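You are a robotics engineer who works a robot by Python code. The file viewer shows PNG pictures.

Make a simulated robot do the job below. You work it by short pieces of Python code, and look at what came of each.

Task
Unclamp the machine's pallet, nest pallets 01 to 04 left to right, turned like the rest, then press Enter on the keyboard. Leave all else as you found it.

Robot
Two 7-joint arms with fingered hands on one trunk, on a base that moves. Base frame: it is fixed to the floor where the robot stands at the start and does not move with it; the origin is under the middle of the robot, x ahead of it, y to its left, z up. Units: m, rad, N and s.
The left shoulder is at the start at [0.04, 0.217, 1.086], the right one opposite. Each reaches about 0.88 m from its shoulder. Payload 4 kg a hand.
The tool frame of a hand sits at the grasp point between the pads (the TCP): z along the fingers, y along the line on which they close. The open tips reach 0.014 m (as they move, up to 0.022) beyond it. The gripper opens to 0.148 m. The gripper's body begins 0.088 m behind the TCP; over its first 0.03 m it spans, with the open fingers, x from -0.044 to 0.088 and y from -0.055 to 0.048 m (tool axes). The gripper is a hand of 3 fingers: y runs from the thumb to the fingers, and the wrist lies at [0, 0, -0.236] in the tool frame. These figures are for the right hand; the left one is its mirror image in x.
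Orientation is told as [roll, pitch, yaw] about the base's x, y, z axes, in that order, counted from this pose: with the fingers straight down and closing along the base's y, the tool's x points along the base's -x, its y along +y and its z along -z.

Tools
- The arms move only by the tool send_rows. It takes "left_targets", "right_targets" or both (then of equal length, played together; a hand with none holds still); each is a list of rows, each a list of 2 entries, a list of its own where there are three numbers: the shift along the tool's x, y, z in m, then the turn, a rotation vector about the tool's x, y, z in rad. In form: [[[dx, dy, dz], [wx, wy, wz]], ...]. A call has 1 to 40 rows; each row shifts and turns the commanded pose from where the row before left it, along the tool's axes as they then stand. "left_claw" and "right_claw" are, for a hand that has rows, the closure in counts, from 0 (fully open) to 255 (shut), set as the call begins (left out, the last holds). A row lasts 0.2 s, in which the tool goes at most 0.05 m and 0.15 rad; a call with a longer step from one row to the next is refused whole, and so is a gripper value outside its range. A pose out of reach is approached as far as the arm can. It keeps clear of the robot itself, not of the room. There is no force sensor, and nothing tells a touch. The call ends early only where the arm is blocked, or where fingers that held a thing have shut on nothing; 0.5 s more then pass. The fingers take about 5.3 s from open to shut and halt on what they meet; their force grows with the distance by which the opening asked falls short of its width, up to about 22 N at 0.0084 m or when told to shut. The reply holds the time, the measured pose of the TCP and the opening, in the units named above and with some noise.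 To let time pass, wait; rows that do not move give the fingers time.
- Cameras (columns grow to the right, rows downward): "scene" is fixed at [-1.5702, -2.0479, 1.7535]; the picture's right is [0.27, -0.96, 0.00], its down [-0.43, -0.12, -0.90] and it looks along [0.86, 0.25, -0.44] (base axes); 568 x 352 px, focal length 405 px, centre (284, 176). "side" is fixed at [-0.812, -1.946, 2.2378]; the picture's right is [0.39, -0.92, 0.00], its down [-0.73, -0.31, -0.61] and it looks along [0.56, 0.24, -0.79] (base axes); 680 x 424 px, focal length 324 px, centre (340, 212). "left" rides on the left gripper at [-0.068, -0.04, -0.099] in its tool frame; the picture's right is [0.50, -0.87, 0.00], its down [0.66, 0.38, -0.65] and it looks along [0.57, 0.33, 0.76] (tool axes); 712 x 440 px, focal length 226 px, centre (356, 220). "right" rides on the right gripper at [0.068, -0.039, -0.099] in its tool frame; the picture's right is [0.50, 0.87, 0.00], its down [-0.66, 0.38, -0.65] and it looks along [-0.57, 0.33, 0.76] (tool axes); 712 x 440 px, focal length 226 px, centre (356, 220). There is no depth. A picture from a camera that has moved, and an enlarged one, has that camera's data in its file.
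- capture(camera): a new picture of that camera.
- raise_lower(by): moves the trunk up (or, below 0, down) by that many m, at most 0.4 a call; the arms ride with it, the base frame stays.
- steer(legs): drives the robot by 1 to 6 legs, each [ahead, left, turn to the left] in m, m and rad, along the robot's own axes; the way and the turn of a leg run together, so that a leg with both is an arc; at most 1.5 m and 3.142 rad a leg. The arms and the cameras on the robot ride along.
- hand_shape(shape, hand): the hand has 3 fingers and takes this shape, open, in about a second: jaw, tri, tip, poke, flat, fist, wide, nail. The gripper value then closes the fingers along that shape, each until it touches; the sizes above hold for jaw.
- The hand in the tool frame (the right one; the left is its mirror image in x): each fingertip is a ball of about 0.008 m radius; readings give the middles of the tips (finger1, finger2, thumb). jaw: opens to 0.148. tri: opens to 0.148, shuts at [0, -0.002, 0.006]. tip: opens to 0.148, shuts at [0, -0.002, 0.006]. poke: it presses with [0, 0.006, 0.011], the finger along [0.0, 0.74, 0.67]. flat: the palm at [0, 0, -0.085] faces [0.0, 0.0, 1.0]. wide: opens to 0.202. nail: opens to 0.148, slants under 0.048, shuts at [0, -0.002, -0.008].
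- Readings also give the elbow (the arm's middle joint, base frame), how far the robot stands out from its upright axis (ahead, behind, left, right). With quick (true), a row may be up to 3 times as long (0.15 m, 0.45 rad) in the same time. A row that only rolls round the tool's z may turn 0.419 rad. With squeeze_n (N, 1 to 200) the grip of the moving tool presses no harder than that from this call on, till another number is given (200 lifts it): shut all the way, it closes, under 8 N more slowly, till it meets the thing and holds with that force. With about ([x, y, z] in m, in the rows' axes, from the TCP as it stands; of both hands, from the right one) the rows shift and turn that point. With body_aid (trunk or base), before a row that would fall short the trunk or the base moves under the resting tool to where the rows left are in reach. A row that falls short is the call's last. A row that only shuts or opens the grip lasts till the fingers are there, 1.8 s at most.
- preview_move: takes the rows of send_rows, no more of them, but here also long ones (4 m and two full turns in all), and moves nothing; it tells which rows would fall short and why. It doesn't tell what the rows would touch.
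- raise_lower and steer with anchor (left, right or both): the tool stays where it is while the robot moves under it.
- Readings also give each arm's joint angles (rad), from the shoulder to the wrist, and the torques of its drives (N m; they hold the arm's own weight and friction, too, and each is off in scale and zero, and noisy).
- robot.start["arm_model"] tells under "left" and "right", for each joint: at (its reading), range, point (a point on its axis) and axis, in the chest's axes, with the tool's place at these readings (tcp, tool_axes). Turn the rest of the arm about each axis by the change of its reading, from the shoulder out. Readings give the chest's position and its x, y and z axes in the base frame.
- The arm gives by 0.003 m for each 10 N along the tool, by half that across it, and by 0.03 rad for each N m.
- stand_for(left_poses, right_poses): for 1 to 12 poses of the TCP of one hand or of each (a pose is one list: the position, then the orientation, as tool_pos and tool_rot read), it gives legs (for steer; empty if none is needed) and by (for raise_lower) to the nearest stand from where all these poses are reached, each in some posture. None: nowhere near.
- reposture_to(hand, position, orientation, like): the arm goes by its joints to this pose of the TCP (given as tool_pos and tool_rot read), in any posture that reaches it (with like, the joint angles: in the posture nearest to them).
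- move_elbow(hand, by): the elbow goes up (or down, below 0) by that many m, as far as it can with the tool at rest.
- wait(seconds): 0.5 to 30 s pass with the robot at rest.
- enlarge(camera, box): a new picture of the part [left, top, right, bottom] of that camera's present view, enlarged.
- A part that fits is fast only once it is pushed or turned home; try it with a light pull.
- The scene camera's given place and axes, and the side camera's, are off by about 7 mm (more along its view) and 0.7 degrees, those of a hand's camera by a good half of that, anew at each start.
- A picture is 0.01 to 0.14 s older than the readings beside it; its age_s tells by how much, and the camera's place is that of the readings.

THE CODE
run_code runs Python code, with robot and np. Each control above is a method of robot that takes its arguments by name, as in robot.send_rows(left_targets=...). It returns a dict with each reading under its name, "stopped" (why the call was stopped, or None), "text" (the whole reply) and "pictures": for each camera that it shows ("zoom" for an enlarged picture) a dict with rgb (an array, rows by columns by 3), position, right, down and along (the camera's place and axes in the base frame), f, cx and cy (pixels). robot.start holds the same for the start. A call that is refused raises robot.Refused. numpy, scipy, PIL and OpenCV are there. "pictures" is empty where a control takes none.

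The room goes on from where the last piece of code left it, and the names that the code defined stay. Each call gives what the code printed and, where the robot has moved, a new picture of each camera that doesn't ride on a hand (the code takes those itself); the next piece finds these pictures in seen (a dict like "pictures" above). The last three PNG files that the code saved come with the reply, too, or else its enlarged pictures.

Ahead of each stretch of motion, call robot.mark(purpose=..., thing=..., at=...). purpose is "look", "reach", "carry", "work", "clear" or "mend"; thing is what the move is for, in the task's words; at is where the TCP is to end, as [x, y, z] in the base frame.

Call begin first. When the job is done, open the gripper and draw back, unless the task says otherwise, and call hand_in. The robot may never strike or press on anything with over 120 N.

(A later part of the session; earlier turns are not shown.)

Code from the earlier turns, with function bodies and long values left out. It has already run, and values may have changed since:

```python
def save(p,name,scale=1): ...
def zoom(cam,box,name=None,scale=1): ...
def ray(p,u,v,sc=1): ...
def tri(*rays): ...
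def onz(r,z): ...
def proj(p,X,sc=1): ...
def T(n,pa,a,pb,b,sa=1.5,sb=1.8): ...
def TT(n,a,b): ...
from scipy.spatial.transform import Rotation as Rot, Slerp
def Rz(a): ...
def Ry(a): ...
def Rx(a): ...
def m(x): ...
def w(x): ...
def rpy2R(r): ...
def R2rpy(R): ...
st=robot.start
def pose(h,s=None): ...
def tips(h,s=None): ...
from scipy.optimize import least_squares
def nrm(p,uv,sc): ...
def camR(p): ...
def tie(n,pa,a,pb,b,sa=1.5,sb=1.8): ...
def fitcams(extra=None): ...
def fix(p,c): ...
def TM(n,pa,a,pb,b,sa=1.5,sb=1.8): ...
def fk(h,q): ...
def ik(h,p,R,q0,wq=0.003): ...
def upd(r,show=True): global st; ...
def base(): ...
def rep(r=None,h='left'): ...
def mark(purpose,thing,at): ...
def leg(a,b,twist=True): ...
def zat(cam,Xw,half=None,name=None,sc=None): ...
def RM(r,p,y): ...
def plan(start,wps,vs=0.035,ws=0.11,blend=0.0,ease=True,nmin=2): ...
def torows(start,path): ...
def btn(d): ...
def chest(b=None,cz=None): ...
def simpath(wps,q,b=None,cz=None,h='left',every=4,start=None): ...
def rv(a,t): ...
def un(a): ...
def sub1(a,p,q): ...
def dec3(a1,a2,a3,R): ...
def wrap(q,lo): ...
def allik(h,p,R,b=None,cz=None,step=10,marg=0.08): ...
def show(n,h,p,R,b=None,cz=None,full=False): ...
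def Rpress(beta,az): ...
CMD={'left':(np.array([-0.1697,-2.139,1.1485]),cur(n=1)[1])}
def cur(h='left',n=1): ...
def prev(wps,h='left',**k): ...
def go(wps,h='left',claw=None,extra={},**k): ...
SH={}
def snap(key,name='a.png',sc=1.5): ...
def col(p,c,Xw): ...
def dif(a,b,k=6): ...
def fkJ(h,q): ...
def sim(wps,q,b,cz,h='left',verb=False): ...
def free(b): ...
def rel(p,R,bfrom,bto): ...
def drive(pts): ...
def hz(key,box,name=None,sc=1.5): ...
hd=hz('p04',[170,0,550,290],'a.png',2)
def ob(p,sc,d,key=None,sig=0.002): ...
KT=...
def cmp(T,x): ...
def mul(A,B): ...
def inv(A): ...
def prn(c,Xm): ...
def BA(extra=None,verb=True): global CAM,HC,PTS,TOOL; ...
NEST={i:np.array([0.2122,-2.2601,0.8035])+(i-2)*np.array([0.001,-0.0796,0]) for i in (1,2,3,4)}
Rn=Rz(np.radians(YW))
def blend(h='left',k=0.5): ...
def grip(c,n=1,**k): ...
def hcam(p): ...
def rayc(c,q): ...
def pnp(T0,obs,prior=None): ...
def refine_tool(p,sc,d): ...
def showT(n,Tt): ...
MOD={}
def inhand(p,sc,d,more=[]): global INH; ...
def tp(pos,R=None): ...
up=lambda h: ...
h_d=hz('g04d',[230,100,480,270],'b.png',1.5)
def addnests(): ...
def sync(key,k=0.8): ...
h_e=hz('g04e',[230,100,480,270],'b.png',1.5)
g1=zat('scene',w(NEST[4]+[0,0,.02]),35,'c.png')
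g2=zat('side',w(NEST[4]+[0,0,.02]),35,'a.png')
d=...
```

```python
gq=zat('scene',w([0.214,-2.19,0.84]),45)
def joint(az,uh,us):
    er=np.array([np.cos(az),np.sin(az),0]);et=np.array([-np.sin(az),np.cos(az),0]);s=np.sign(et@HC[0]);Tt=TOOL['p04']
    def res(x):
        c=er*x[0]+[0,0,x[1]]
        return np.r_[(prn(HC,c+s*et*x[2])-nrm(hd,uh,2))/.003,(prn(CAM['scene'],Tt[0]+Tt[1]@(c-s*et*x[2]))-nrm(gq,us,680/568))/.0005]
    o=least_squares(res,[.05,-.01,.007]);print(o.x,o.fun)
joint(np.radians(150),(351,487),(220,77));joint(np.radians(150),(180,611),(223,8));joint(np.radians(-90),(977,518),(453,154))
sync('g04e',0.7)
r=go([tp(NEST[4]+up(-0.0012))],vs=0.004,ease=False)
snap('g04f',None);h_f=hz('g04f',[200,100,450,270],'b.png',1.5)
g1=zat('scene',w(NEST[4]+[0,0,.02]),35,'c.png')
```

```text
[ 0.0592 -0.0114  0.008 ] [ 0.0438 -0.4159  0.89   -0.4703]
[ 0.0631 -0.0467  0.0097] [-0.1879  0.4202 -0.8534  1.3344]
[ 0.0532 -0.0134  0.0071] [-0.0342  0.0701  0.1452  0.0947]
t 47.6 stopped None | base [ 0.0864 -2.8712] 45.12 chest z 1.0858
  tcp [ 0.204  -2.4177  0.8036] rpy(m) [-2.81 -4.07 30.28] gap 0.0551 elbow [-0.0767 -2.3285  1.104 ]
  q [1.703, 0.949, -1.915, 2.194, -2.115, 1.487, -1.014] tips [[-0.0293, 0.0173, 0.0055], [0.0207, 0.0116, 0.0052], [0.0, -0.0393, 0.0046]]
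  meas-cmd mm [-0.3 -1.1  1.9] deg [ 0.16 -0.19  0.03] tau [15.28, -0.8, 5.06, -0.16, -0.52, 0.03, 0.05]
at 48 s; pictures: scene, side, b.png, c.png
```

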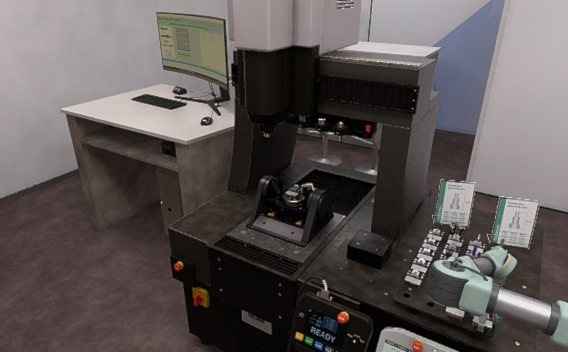

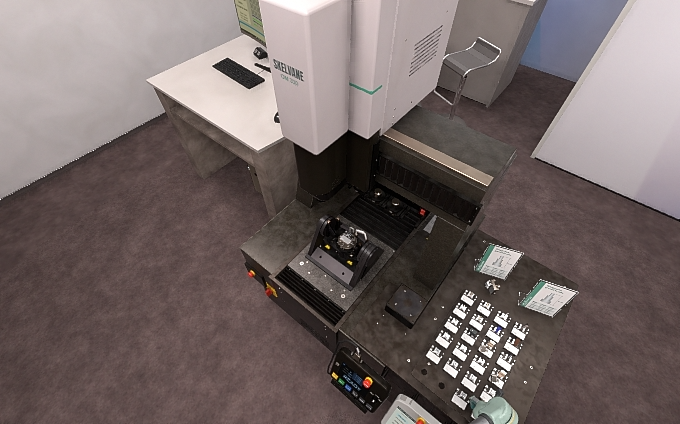

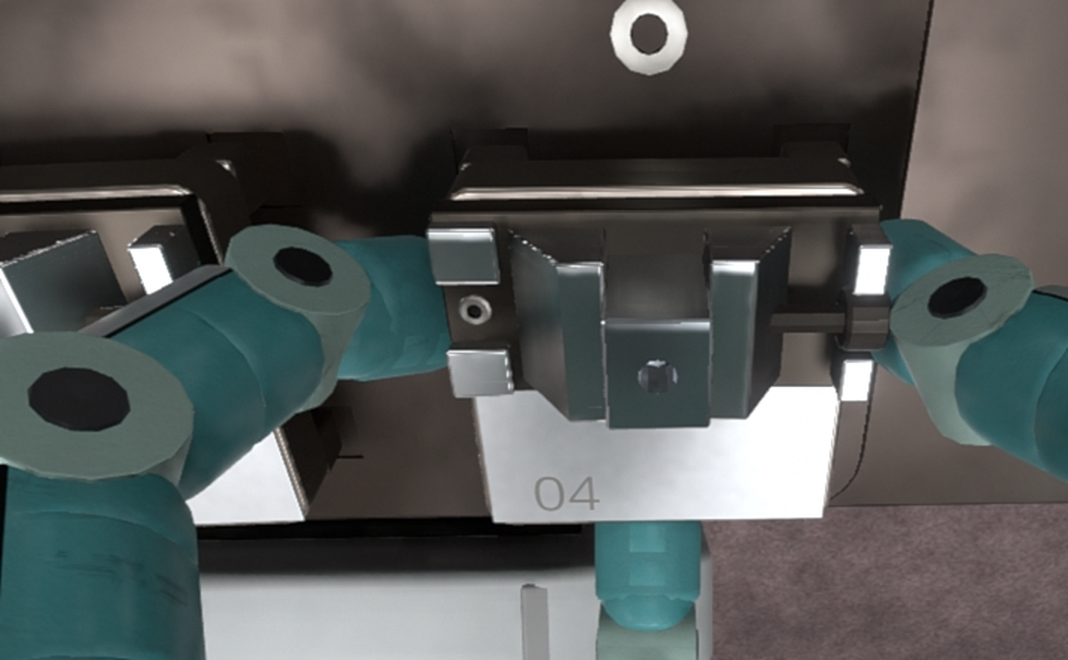

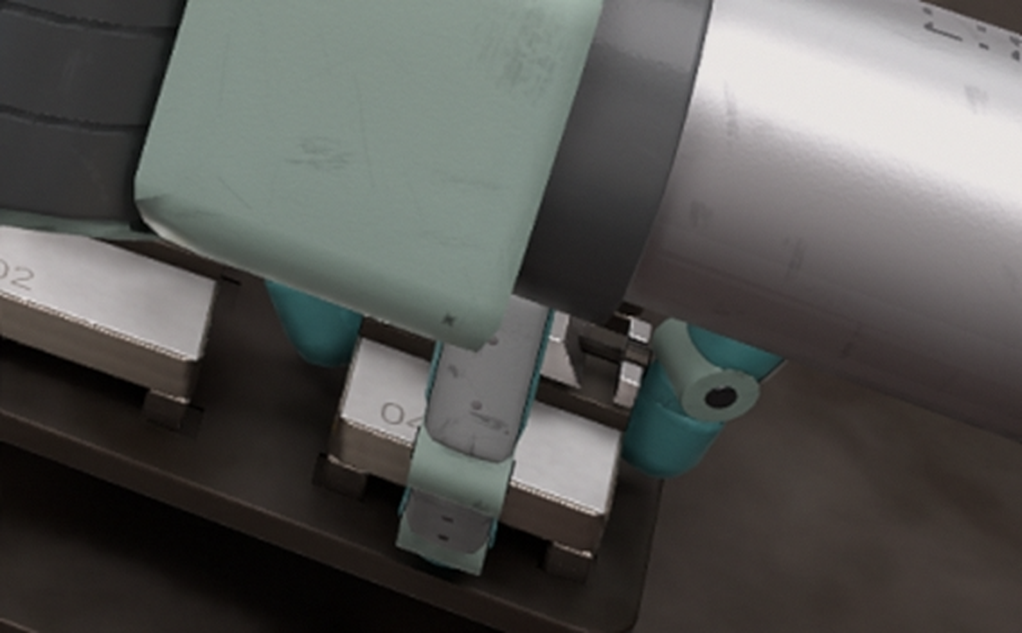

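```python
mark('clear','pallet 04',NEST[4]+up(0.06))
p,R=CMD['left']
r=go([(p+[0,-0.003,0.001],R)],claw=141,nmin=7,ease=False)
snap('g04g',None);h_g=hz('g04g',[170,100,480,290],'a.png',1.5)
t=np.array(st['left_fingertips']);rad=np.hypot(t[:,0],t[:,1]);print(rad)
g1=zat('scene',w(NEST[4]+[0,0.03,.02]),35,'c.png')
```

```text
t 50.4 stopped None | base [ 0.0864 -2.8712] 45.12 chest z 1.0858
  tcp [ 0.2041 -2.4198  0.8007] rpy(m) [-2.86 -3.55 29.82] gap 0.0606 elbow [-0.0701 -2.3277  1.1049]
  q [1.7, 0.941, -1.916, 2.194, -2.112, 1.491, -1.016] tips [[-0.035, 0.0204, 0.0048], [0.0261, 0.0126, 0.0052], [0.0, -0.0393, 0.0046]]
  meas-cmd mm [-0.2 -0.2 -2. ] deg [-0.15  0.23 -0.43] tau [15.77, -0.11, 5.48, -0.28, -0.56, 0.32, 0.05]
[0.0405 0.029  0.0393]
at 50 s; pictures: scene, side, a.png, c.png
```

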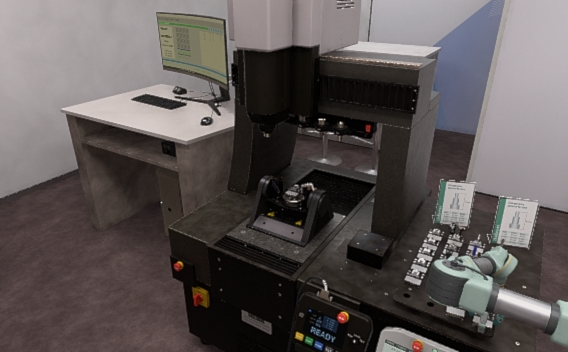

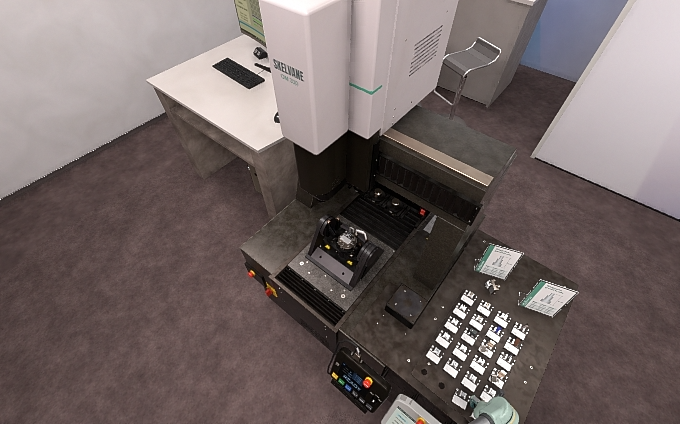

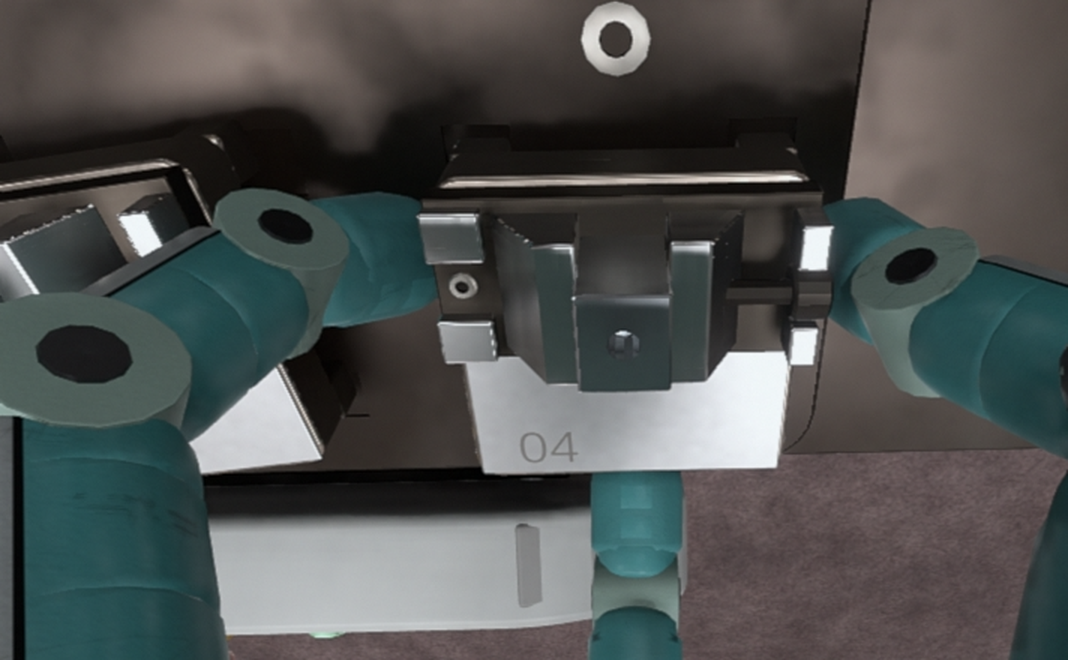

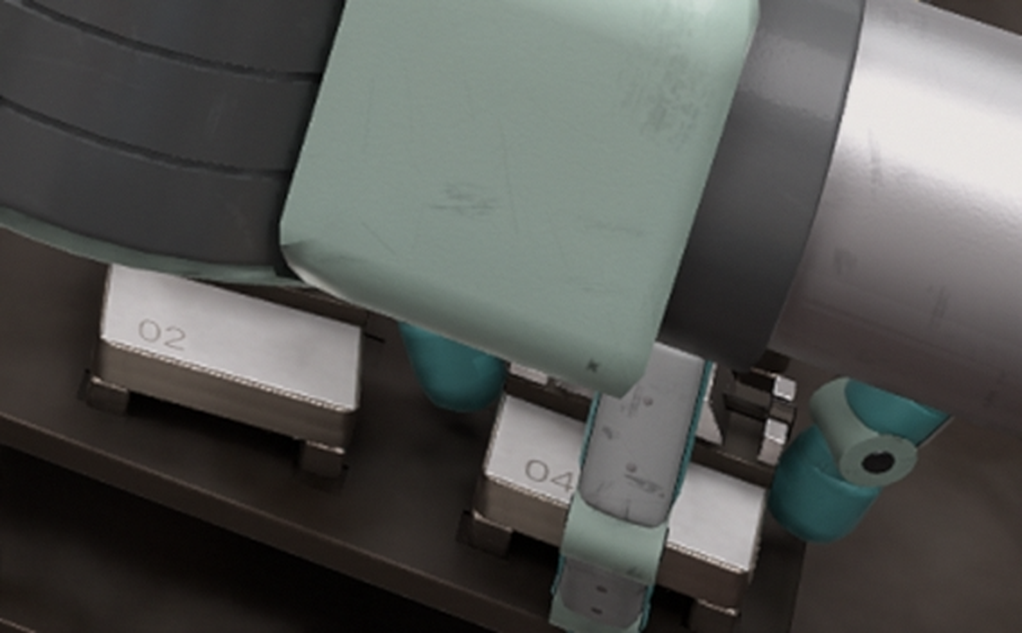

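```python
h_g2=hz('g04g',[170,100,480,290],'a.png',1.5)
print(np.abs(h_g2['rgb'].astype(int)-h_g['rgb']).mean())
```

```text
16.669301157643854
at 50 s; pictures: a.png
```

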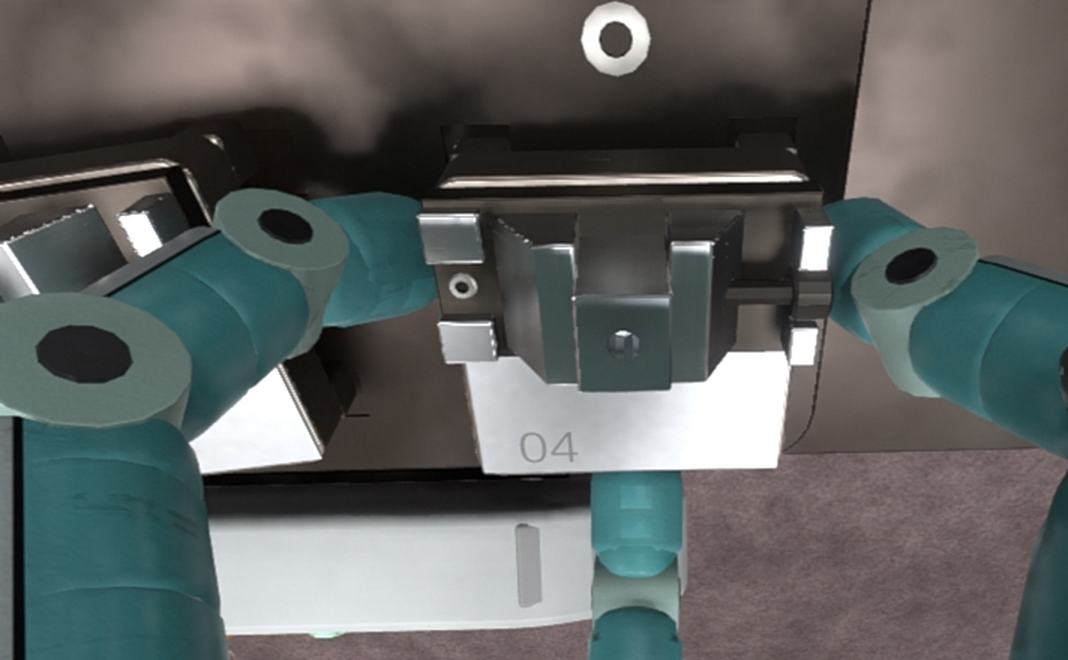

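```python
p,R=CMD['left']
r=go([(p+[-0.003,0,0.005],R)],claw=130,nmin=3,ease=False)
snap('g04h',None);h_h=hz('g04h',[170,100,480,290],'a.png',1.5)
```

```text
t 51.4 stopped None | base [ 0.0864 -2.8712] 45.12 chest z 1.0858
  tcp [ 0.2007 -2.4202  0.8064] rpy(m) [-2.86 -3.55 29.94] gap 0.074 elbow [-0.0742 -2.3286  1.106 ]
  q [1.712, 0.951, -1.913, 2.204, -2.107, 1.499, -1.019] tips [[-0.0405, 0.0224, 0.0062], [0.037, 0.0218, 0.005], [0.0001, -0.0443, 0.005]]
  meas-cmd mm [-0.5 -0.6 -1.3] deg [-0.15  0.23 -0.32] tau [15.98, -0.17, 5.02, -0.08, -0.32, 0.28, 0.09]
at 51 s; pictures: scene, side, a.png
```

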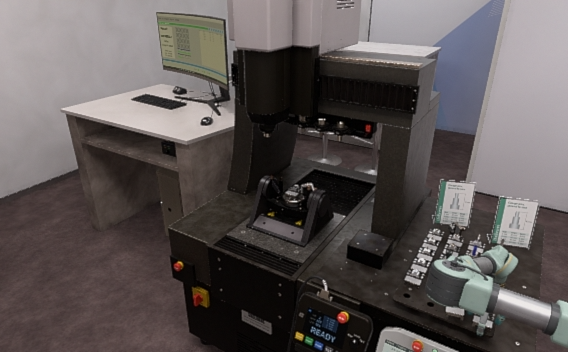

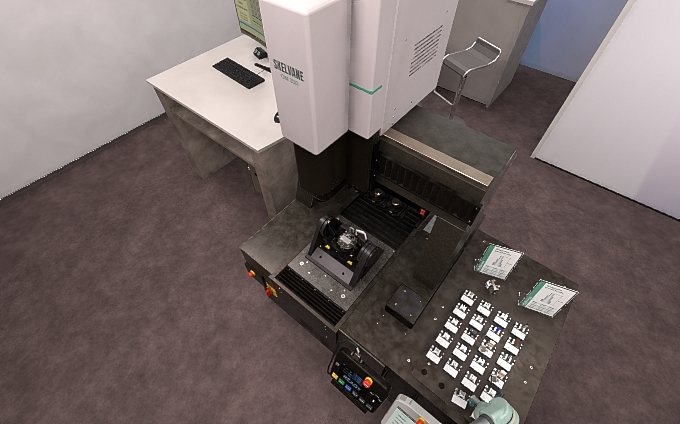

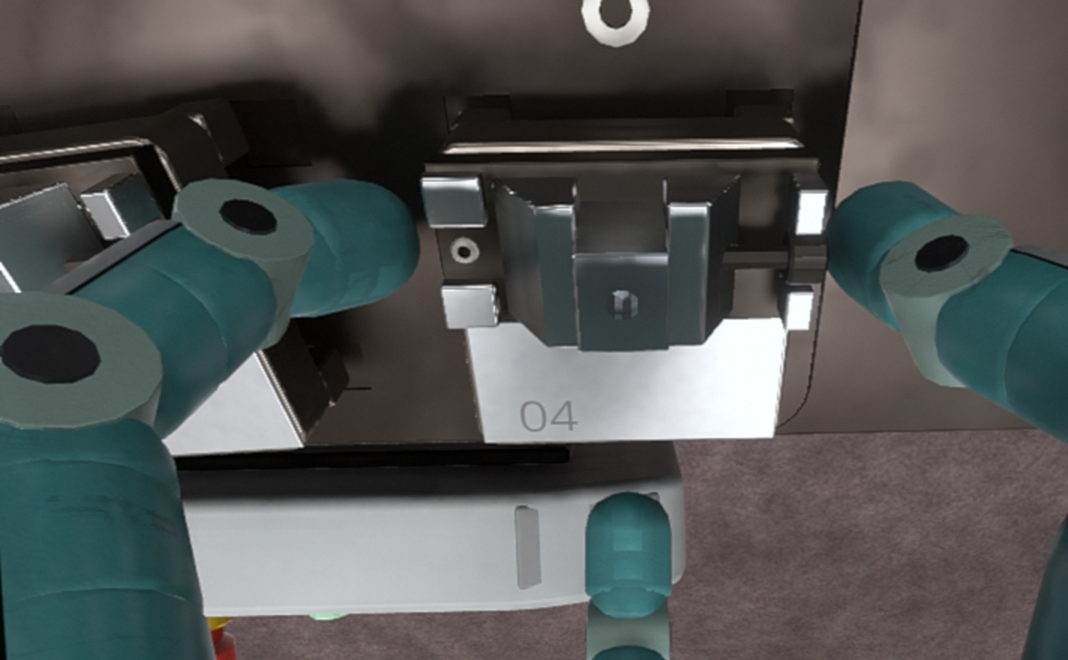

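```python
p,R=CMD['left']
r=go([(p+[-0.003,0,0.055],R)],vs=0.015)
mark('reach','pallet 02',NEST[3])
wp=[(NEST[3]+[0,-0.05,0.085],RM(0,0,100)),(NEST[3]+[0,0,0.06],RM(0,0,183))]
r=prev(wp,blend=3,ws=0.14)
if 'every row' in r['text']:
    go(wp,blend=3,ws=0.14,claw=124)
    snap('p02',None);h_a=hz('p02',[200,20,520,260],'a.png',2)
    g1=zat('scene',w(NEST[3]+[0,-0.03,.0]),45,'c.png');g2=zat('side',w(NEST[3]+[0,-0.03,.0]),35,'b.png')
```

```text
t 53.9 stopped None | base [ 0.0864 -2.8712] 45.12 chest z 1.0856
  tcp [ 0.1959 -2.4182  0.8609] rpy(m) [-2.86 -3.61 30.34] gap 0.0731 elbow [-0.0893 -2.3326  1.1386]
  q [1.833, 0.976, -1.866, 2.22, -2.004, 1.606, -1.091] tips [[-0.0385, 0.0225, 0.0061], [0.037, 0.0218, 0.005], [0.0001, -0.0443, 0.005]]
  meas-cmd mm [-2.4  1.4 -1.8] deg [-0.12  0.18  0.08] tau [14.56, -2.52, 5.82, 0.08, -0.13, -0.07, 0.0]
22 every row is in reach
left fingertips at the last pose, as now bent (base frame): [[-0.495, -2.317, 0.856], [-0.422, -2.334, 0.856], [-0.443, -2.261, 0.856]]
t 58.9 stopped None | base [ 0.0864 -2.8712] 45.12 chest z 1.0844
  tcp [ 0.2113 -2.3381  0.8615] rpy(m) [  -0.06    0.   -177.08] gap 0.0753 elbow [-0.0699 -2.324   1.0985]
  q [1.639, 0.941, -1.62, 1.897, -2.143, 1.901, 1.176] tips [[-0.0394, 0.0232, 0.0068], [0.0403, 0.0223, 0.0067], [0.0, -0.046, 0.0057]]
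  meas-cmd mm [-1.9  1.6 -2. ] deg [ 0.06  0.   -0.08] tau [16.22, -0.13, 6.33, 0.5, 0.02, 0.03, -0.05]
at 59 s; pictures: scene, side, a.png, c.png, b.png
```

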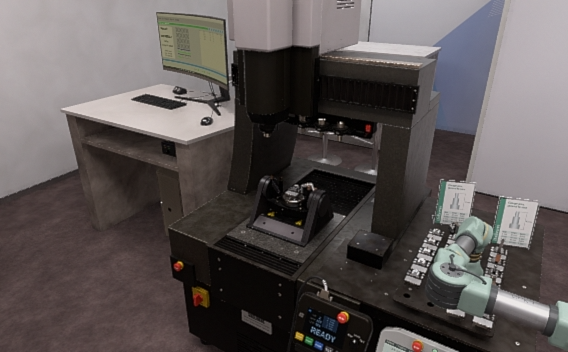

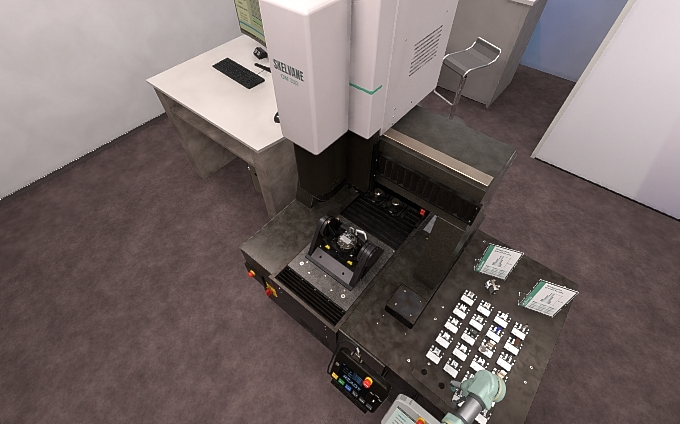

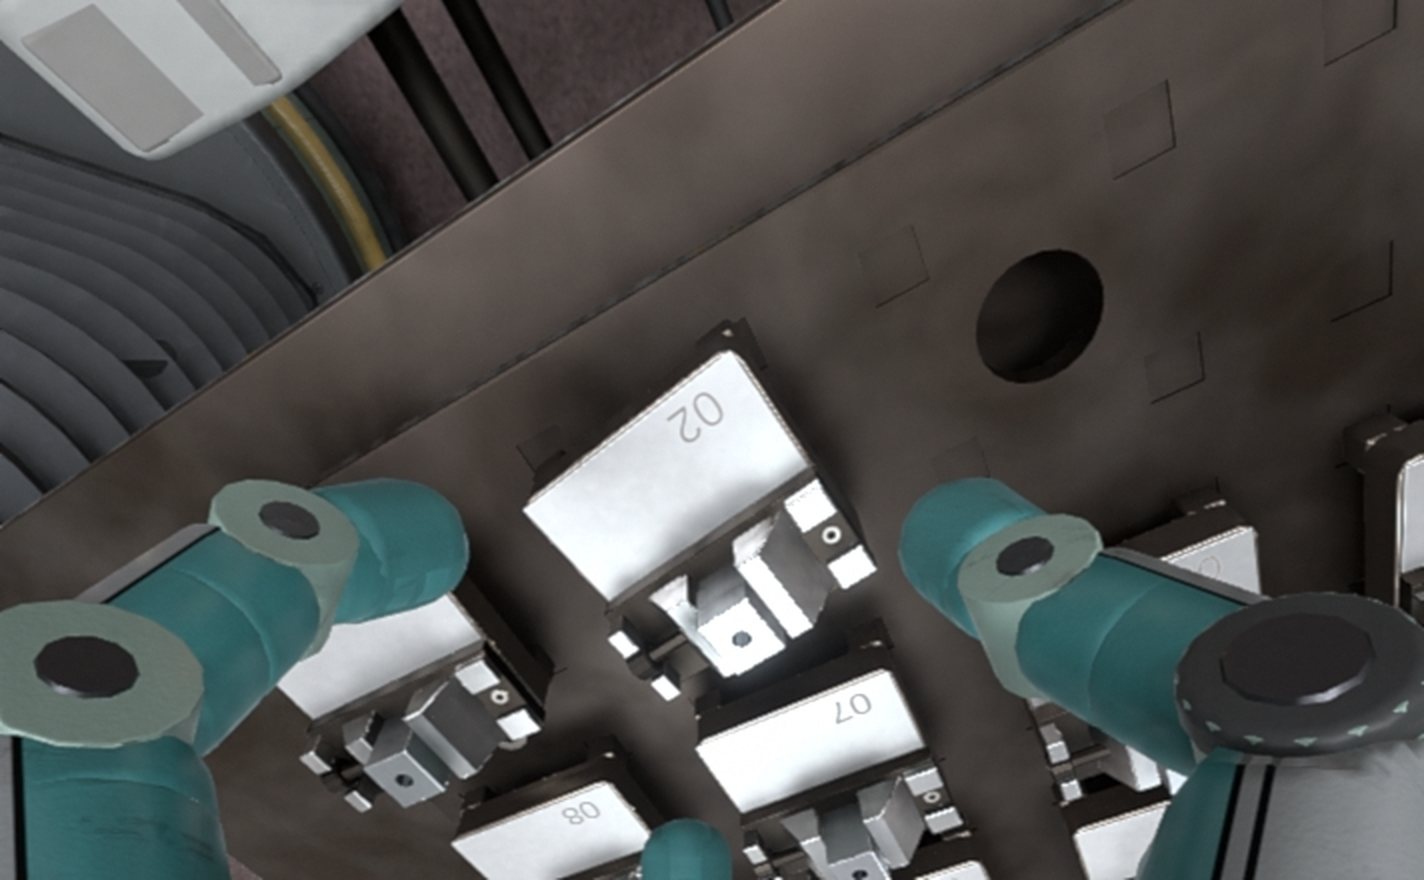

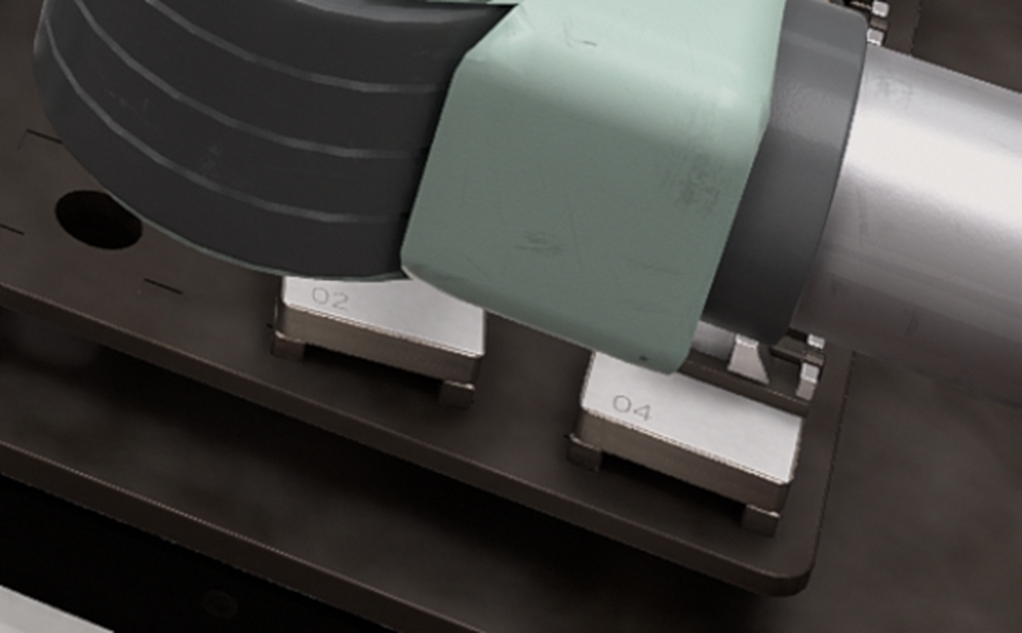

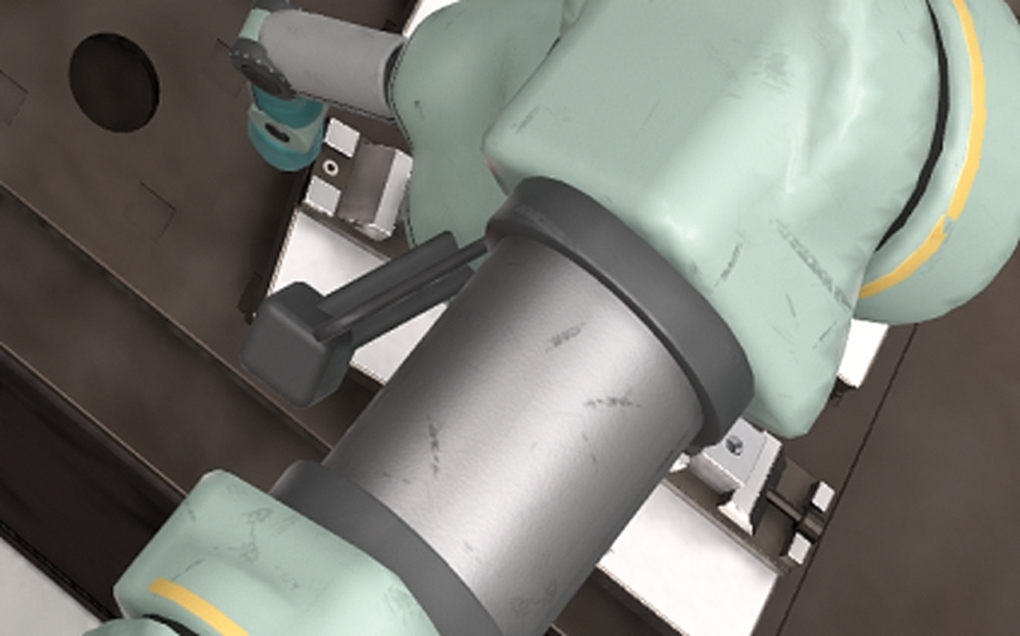

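```python
ob(h_a,2,{'hole2':(1039,317),'07scr':(931,797),'07top':(859,874),'07FL':(889,671),'07FR':(697,746),'06FL':(1252,527)})
KT+=[('p02',2,'side',nrm(g2,(285,137),1.5)),('p02',0,'p02',nrm(h_a,(400,545),2)),('p02',2,'p02',nrm(h_a,(968,543),2))]
ob(h_e,1.5,{'washer2':(534,32)});ob(h_d,1.5,{'washer2':(536,11)})
BA(verb=False)
for n in ('hole2','hole4','washer1','washer2','04scr','04top','n2BL','n2BR','n4BL','n4BR','n4FR'): print(n,PTS[n])
for n,uv in dict(a=(1200,334),b=(1203,379),c=(1167,82),d=(1174,147),e=(912,227),f=(928,280),g=(877,306)).items(): print(n,(onz(rayc(hcam(h_a),nrm(h_a,uv,2)),PTS['hole2'][2]-.0003)-PTS['hole2'])@Rn*1000)
```

```text
[[ 0.0012  0.0022  0.0029 -0.006  -0.0024 -0.0067]
 [-0.0028 -0.0005  0.0075  0.0148 -0.0016 -0.0038]
 [ 0.0026  0.0023 -0.0021  0.0056  0.0004  0.0017]
 [-0.0002 -0.0004  0.0001  0.0001 -0.0001 -0.0001]
 [-0.0011  0.0004  0.     -0.0002 -0.0002 -0.0002]
 [-0.0007 -0.0006  0.0001  0.0001 -0.0001  0.    ]
 [ 0.0001  0.0005  0.0001 -0.     -0.0002  0.0003]
 [-0.0004  0.0007  0.0001 -0.0003 -0.0001  0.0001]
 [-0.0001  0.0004 -0.0003  0.0007  0.     -0.0001]] ['btn', 'g04d', 'g04e', 'h04', 'p02', 'p04'] rms 0.49131035006110085 max 2.53805921204997
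hole2 [ 0.2113 -2.2597  0.7842]
hole4 [ 0.2134 -2.4184  0.7842]
washer1 [ 0.2498 -2.1797  0.7845]
washer2 [ 0.253  -2.418   0.7845]
04scr [ 0.2231 -2.1572  0.81  ]
04top [ 0.2237 -2.18    0.8274]
n2BL [ 0.2283 -2.2423  0.7842]
n2BR [ 0.2285 -2.2883  0.7825]
n4BL [ 0.2301 -2.4019  0.7829]
n4BR [ 0.2309 -2.4468  0.783 ]
n4FR [ 0.1857 -2.4466  0.7834]
a [18.3386 28.1298 -0.3   ]
b [28.0115 27.6587 -0.3   ]
c [-27.1803  27.8347  -0.3   ]
d [-16.9778  27.6636  -0.3   ]
e [-26.8507 -17.5024  -0.3   ]
f [-16.8071 -17.5737  -0.3   ]
g [-17.0388 -27.9358  -0.3   ]
at 59 s; pictures: none, as the robot has not moved
```

```python
NEST={i:np.array([0.2114,-2.2597,0.8038])+(i-2)*np.array([0.00105,-0.0794,0]) for i in (1,2,3,4)}
def addnests():
    for i in NEST:
        for n,(a,b) in dict(oL=(28,28),oR=(28,-28),mL=(17.3,28),mR=(17.3,-28),iL=(17.3,17.3),iR=(17.3,-17.3),tL=(28,17.3),tR=(28,-17.3),fL=(-28,28),fR=(-28,-28),gL=(-17.3,28),gR=(-17.3,-28),hL=(-17.3,17.3),hR=(-17.3,-17.3),kL=(-28,17.3),kR=(-28,-17.3),c=(0,0)).items(): PTS[f'N{i}{n}']=NEST[i]+Rn@[a/1000,b/1000,-0.0197]
addnests()
def fitp(T0,views,prior=None):
    return pnp(T0,[(MOD[n],CAM[c] if c else hcam(g),nrm(g,uv,s),.0005 if c else .002) for g,c,s,dd in views for n,uv in dd.items()],prior)
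T02=fitp((NEST[3],Rn),[(h_a,None,2,{'top':(741,638),'scr':(831,535),'FL':(732,350),'FR':(525,511),'lb':(851,567),'lf':(810,505),'rb':(666,686),'rf':(623,643),'wBL':(783,645),'wBR':(737,674),'wFR':(698,631),'wFL':(745,599)}),(g1,'scene',1.8,{'FL':(283,302),'FR':(481,356)}),(g2,'side',1.5,{'scr':(331,167),'lb':(342,136),'lf':(322,195)})]);showT('02',T02);print(NEST[3])
T04=fitp((NEST[4],Rn),[(h_a,None,2,{'top':(404,779),'scr':(500,697),'lb':(517,725),'lf':(479,676),'rb':(359,799),'rf':(314,763)}),(g1,'scene',1.8,{'FL':(581,410),'FR':(788,483)}),(g2,'side',1.5,{'top':(734,444),'rb':(823,495),'rf':(798,547)})]);showT('04',T04);print(NEST[4])
```

```text
pnp rms 0.74 max 1.92 sd mm [0.3 0.2 0.6] deg [0.7 0.9 0.4]
02 [ 0.2139 -2.3366  0.8031] [0.22 0.16 9.02]
[ 0.2124 -2.3391  0.8038]
  pnp rms 0.74 max 1.87 sd mm [0.4 0.4 0.6] deg [0.8 1.2 0.5]
04 [ 0.2137 -2.4188  0.8036] [ 0.75 -1.57  0.35]
[ 0.2135 -2.4185  0.8038]
at 59 s; pictures: none, as the robot has not moved
```

```python
sync('p02',0.9)
Rg2=Ry(np.radians(-3.5))@Rx(np.radians(-2))@RM(0,0,186)
gp=np.array([0.2125,-2.3366,0.8045])
r=go([(gp+up(0.04),Rg2),(gp+up(0.02),Rg2)],vs=0.012,ws=0.05,claw=128)
snap('g02a',None);h_a=hz('g02a',[230,110,490,320],'a.png',2)
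print(m(tips('left')[1]))
```

```text
t 60.5 stopped None | base [ 0.0864 -2.8712] 45.12 chest z 1.0844
  tcp [ 0.214  -2.3368  0.8244] rpy(m) [   2.58    3.04 -173.88] gap 0.0742 elbow [-0.0804 -2.3281  1.0733]
  q [1.52, 0.974, -1.574, 1.881, -2.133, 1.773, 1.244] tips [[-0.0382, 0.0215, 0.0057], [0.0395, 0.0223, 0.0058], [-0.0003, -0.0447, 0.0057]]
  meas-cmd mm [ 1.5 -0.2 -0.1] deg [-0.25  0.21  0.11] tau [16.41, 0.26, 6.07, 0.57, -0.02, -0.03, 0.01]
[ 0.2558 -2.355   0.8217]
at 60 s; pictures: scene, side, a.png
```

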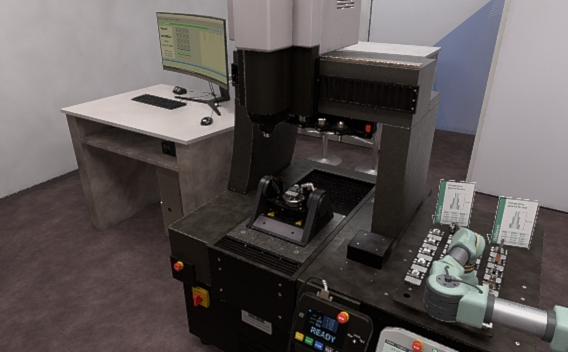

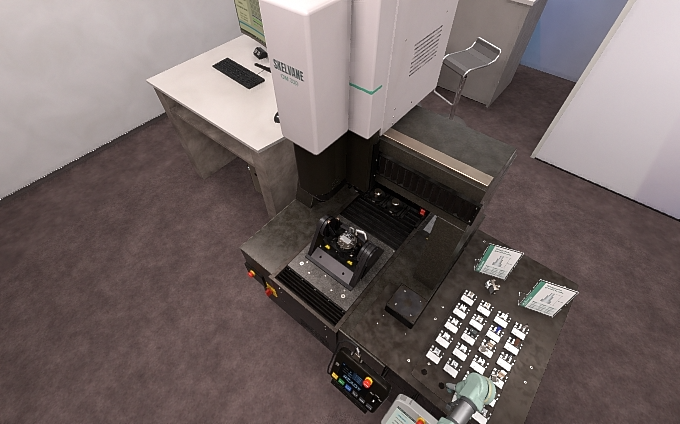

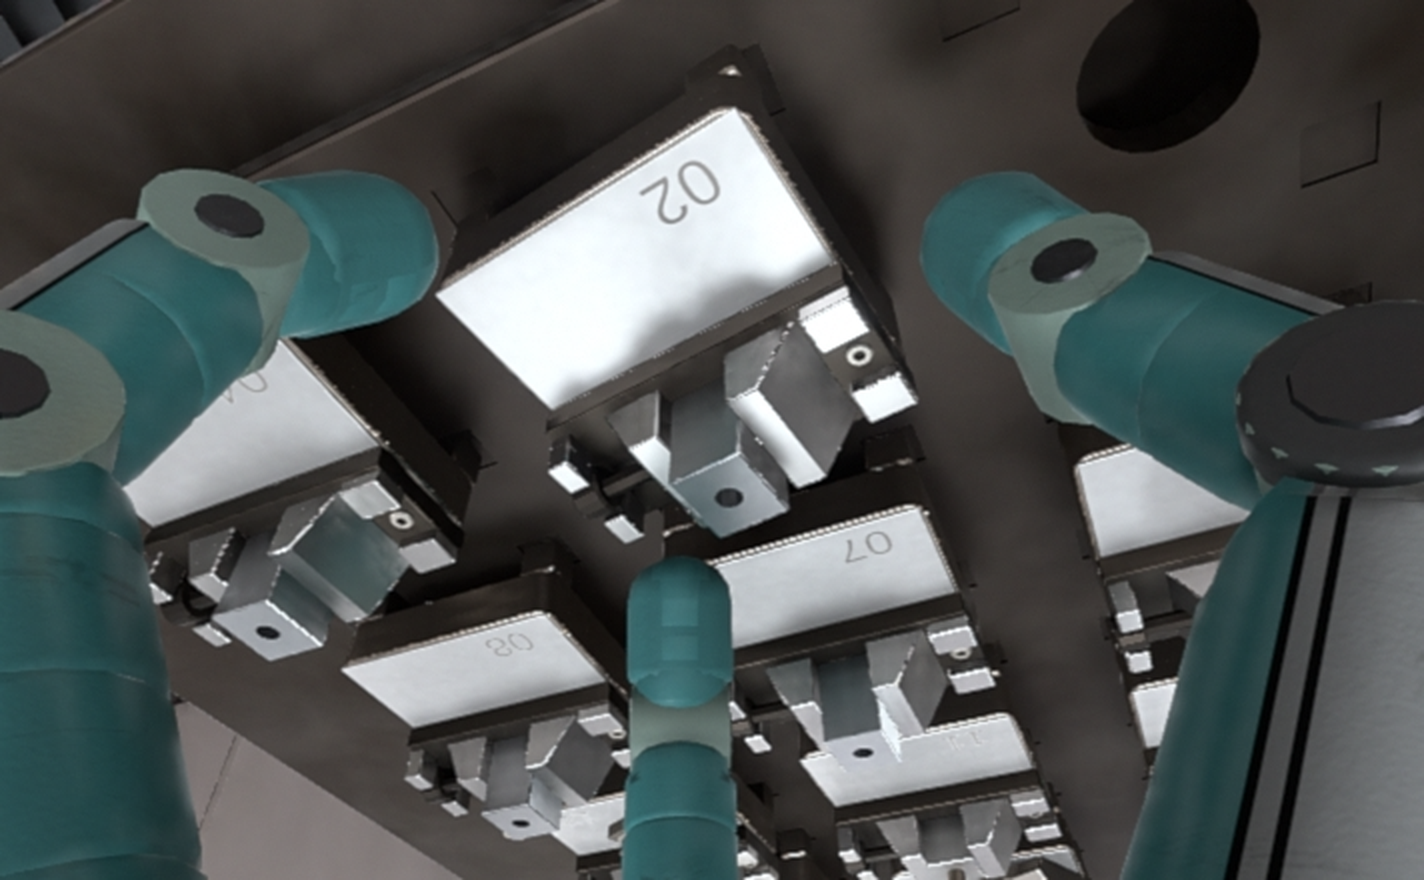

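```python
for n in MOD: PTS['p'+n]=T02[0]+T02[1]@MOD[n]
refine_tool(h_a,2,{'ptop':(728,498),'pscr':(859,355),'pFL':(737,107),'pFR':(438,294),'07top':(863,753),'07scr':(961,653),'07FL':(919,507),'N2oL':(1378,160),'N2mL':(1380,102)})
Tt=TOOL['g02a'];print(Tt[0],(Tt[0]+SH['g02a']['tips']@Tt[1].T))
sync('g02a',0.9)
gp=np.array([0.2115,-2.3366,0.8043])
r=go([(gp+up(0.012),Rg2),(gp,Rg2)],vs=0.007,ease=False)
snap('g02b',None);h_b=hz('g02b',[230,110,490,320],'a.png',1.5)
r=grip(170,1,squeeze_n=14)
snap('g02c',None);h_c=hz('g02c',[230,110,490,320],'b.png',1.5)
```

```text
tool refined [-1.5264  0.8017 -0.0887] [ 0.0415 -0.0177 -0.038 ] rms 0.73
[ 0.2124 -2.336   0.8243] [[ 0.1771 -2.3616  0.8176]
 [ 0.2543 -2.3541  0.8216]
 [ 0.2078 -2.2918  0.8166]]
t 61.7 stopped None | base [ 0.0864 -2.8712] 45.12 chest z 1.0844
  tcp [ 0.2122 -2.3381  0.8048] rpy(m) [   2.52    3.44 -173.7 ] gap 0.0742 elbow [-0.0807 -2.3277  1.0592]
  q [1.471, 0.979, -1.574, 1.883, -2.152, 1.724, 1.265] tips [[-0.0382, 0.0215, 0.0057], [0.0395, 0.0223, 0.0058], [-0.0003, -0.0447, 0.0057]]
  meas-cmd mm [ 0.7 -1.5  0.5] deg [-0.15 -0.18  0.28] tau [16.9, 1.03, 5.81, 1.27, 0.01, 0.12, 0.04]
t 63.3 stopped None | base [ 0.0864 -2.8712] 45.12 chest z 1.0844
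  tcp [ 0.212  -2.338   0.8047] rpy(m) [   2.58    3.32 -173.82] gap 0.0572 elbow [-0.084  -2.3293  1.0655]
  q [1.473, 0.979, -1.576, 1.883, -2.154, 1.726, 1.265] tips [[-0.032, 0.016, 0.0047], [0.0317, 0.0164, 0.0046], [0.0001, -0.0321, 0.0042]]
  radii [0.0358 0.0357 0.0321] tau [17.9, 1.23, 6.49, 1.8, 0.15, 0.15, -0.12]
at 63 s; pictures: scene, side, a.png, b.png
```

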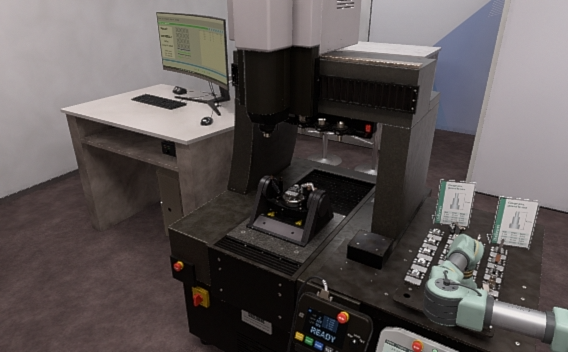

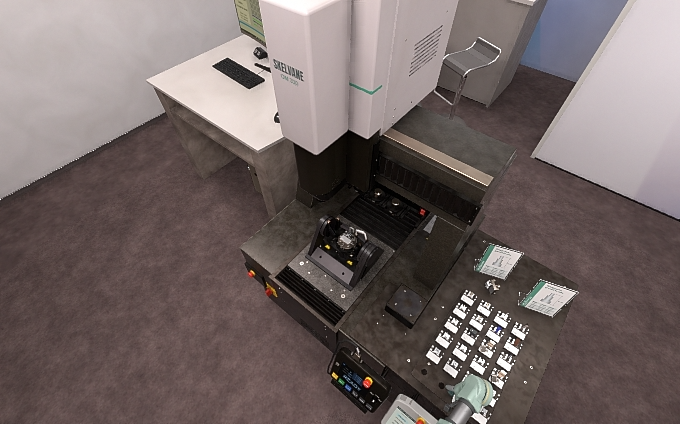

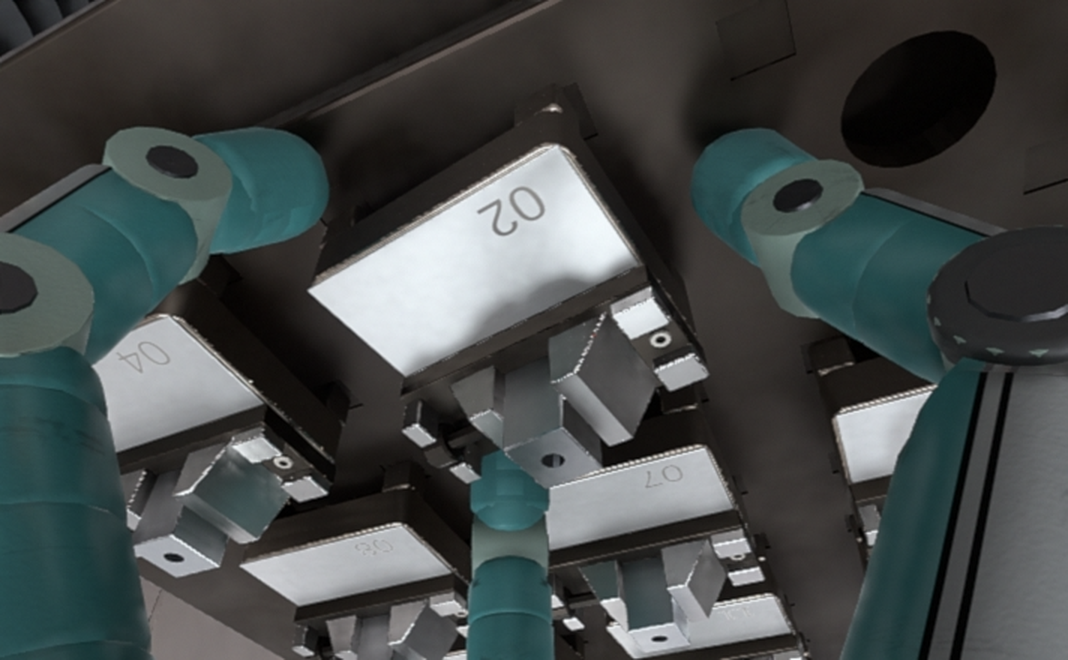

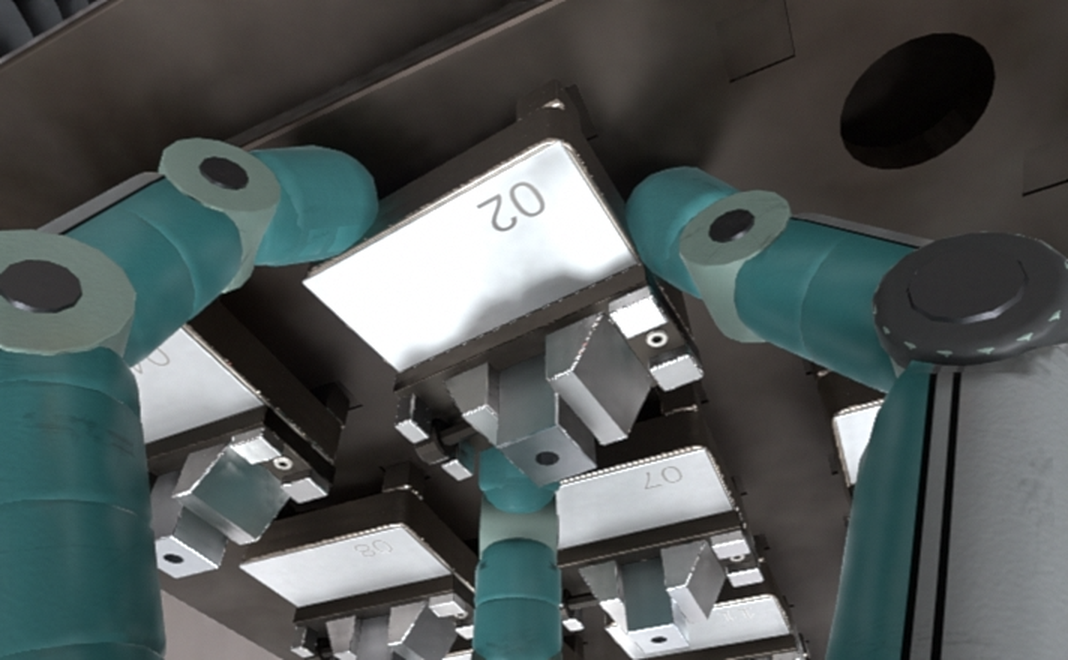

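```python
mark('carry','pallet 02 to the second nest',NEST[2])
INH=mul(inv(CMD['left']),T02)
p,R=CMD['left']
r=go([(p+up(0.047),R)],vs=0.01)
snap('g02d',None);h_d=hz('g02d',[230,110,490,320],'b.png',2)
```

```text
t 65.2 stopped None | base [ 0.0864 -2.8712] 45.12 chest z 1.0861
  tcp [ 0.2115 -2.3369  0.8522] rpy(m) [   2.52    3.5  -173.7 ] gap 0.056 elbow [-0.0836 -2.3289  1.089 ]
  q [1.583, 0.986, -1.576, 1.897, -2.107, 1.815, 1.229] tips [[-0.032, 0.0169, 0.0052], [0.0324, 0.0175, 0.0056], [0.0, -0.0315, 0.0033]]
  meas-cmd mm [-0.  -0.3  0.9] deg [-0.14 -0.24  0.28] tau [18.47, 0.22, 7.45, 0.52, 0.15, 0.03, -0.19]
at 65 s; pictures: scene, side, b.png
```

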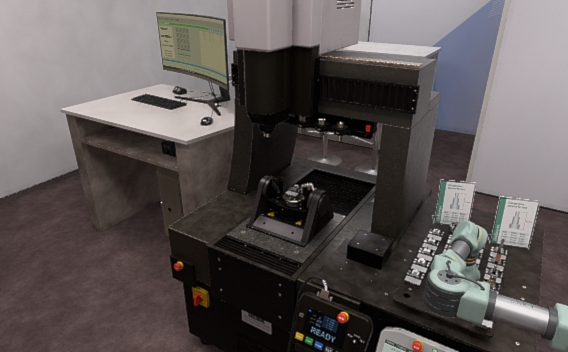

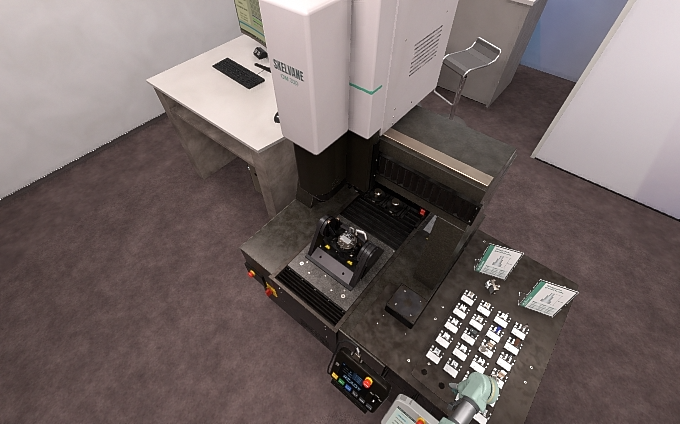

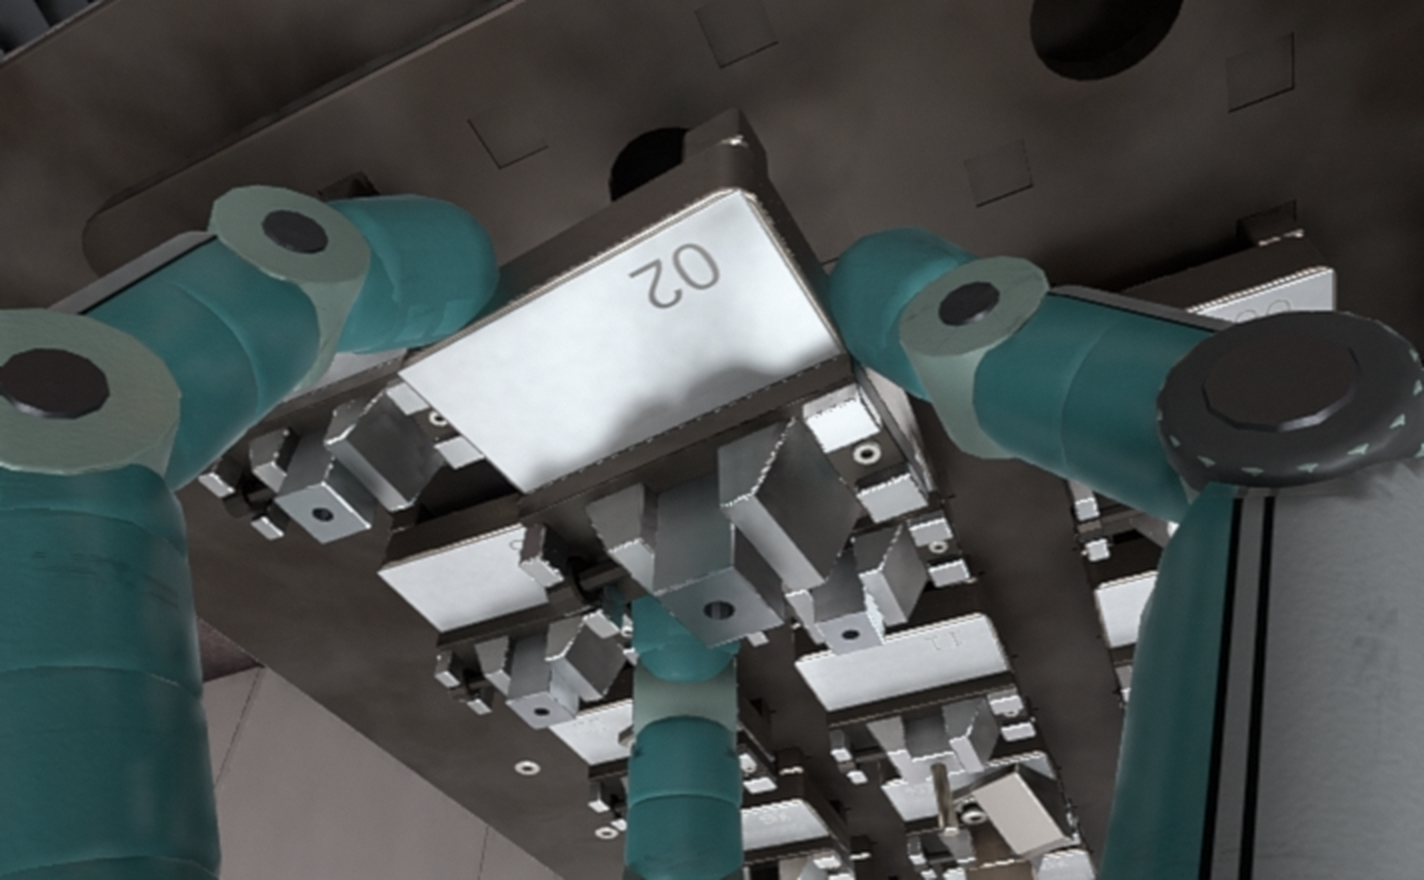

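```python
refine_tool(h_d,2,{'07top':(851,635),'07scr':(937,547),'N2oL':(1293,90),'N2mL':(1293,34),'N2tR':(1032,187),'N2oR':(976,208),'N3gR':(500,168),'N3fR':(470,121),'N3gL':(777,43),'N3hL':(724,68)})
D02={'top':(718,610),'scr':(867,453),'FL':(739,190),'FR':(400,374),'lb':(891,499),'lf':(842,424),'rf':(541,570),'wBL':(781,623),'wBR':(714,647),'wFR':(657,591),'wFL':(730,562)}
Tp=inhand(h_d,2,D02)
sync('g02d')
r=go([tp(NEST[2]+up(0.047)),tp(NEST[2]+up(0.036))],vs=0.018,ws=0.05,blend=0.6)
snap('g02e',None);h_e=hz('g02e',[230,110,490,320],'b.png',2)
g1=zat('scene',w(NEST[2]+[0,0,.02]),35,'c.png');g2=zat('side',w(NEST[2]+[0,0,.02]),35,'a.png')
```

```text
tool refined [-0.9652  0.9453  0.5389] [0.0776 0.0003 0.1111] rms 0.67
  pnp rms 1.69 max 3.83 sd mm [0.4 0.3 0.4] deg [1.  1.2 0.4]
pallet [ 0.2122 -2.3378  0.8513] [-0.31 -1.72  7.09]
in hand [0.0014 0.0019 0.0016] [-177.81   -1.74   -0.98]
tips in pallet frame mm [[-33.5, -14.5, -4.1], [30.8, -16.2, -2.4], [-0.8, 33.4, -3.0]]
t 67.1 stopped None | base [ 0.0864 -2.8712] 45.12 chest z 1.0861
  tcp [ 0.2109 -2.2601  0.8404] rpy(m) [  2.01   1.78 179.54] gap 0.0552 elbow [-0.0669 -2.3255  1.0898]
  q [1.602, 0.941, -1.644, 1.581, -2.082, 1.806, 0.845] tips [[-0.0335, 0.0177, 0.0063], [0.0324, 0.0174, 0.0045], [-0.0002, -0.0308, 0.0044]]
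  meas-cmd mm [ 1.  -2.5 -0.9] deg [ 0.15 -0.   -0.24] tau [19.05, -0.43, 7.49, 0.98, 0.01, -0.02, 0.03]
at 67 s; pictures: scene, side, b.png, c.png, a.png
```

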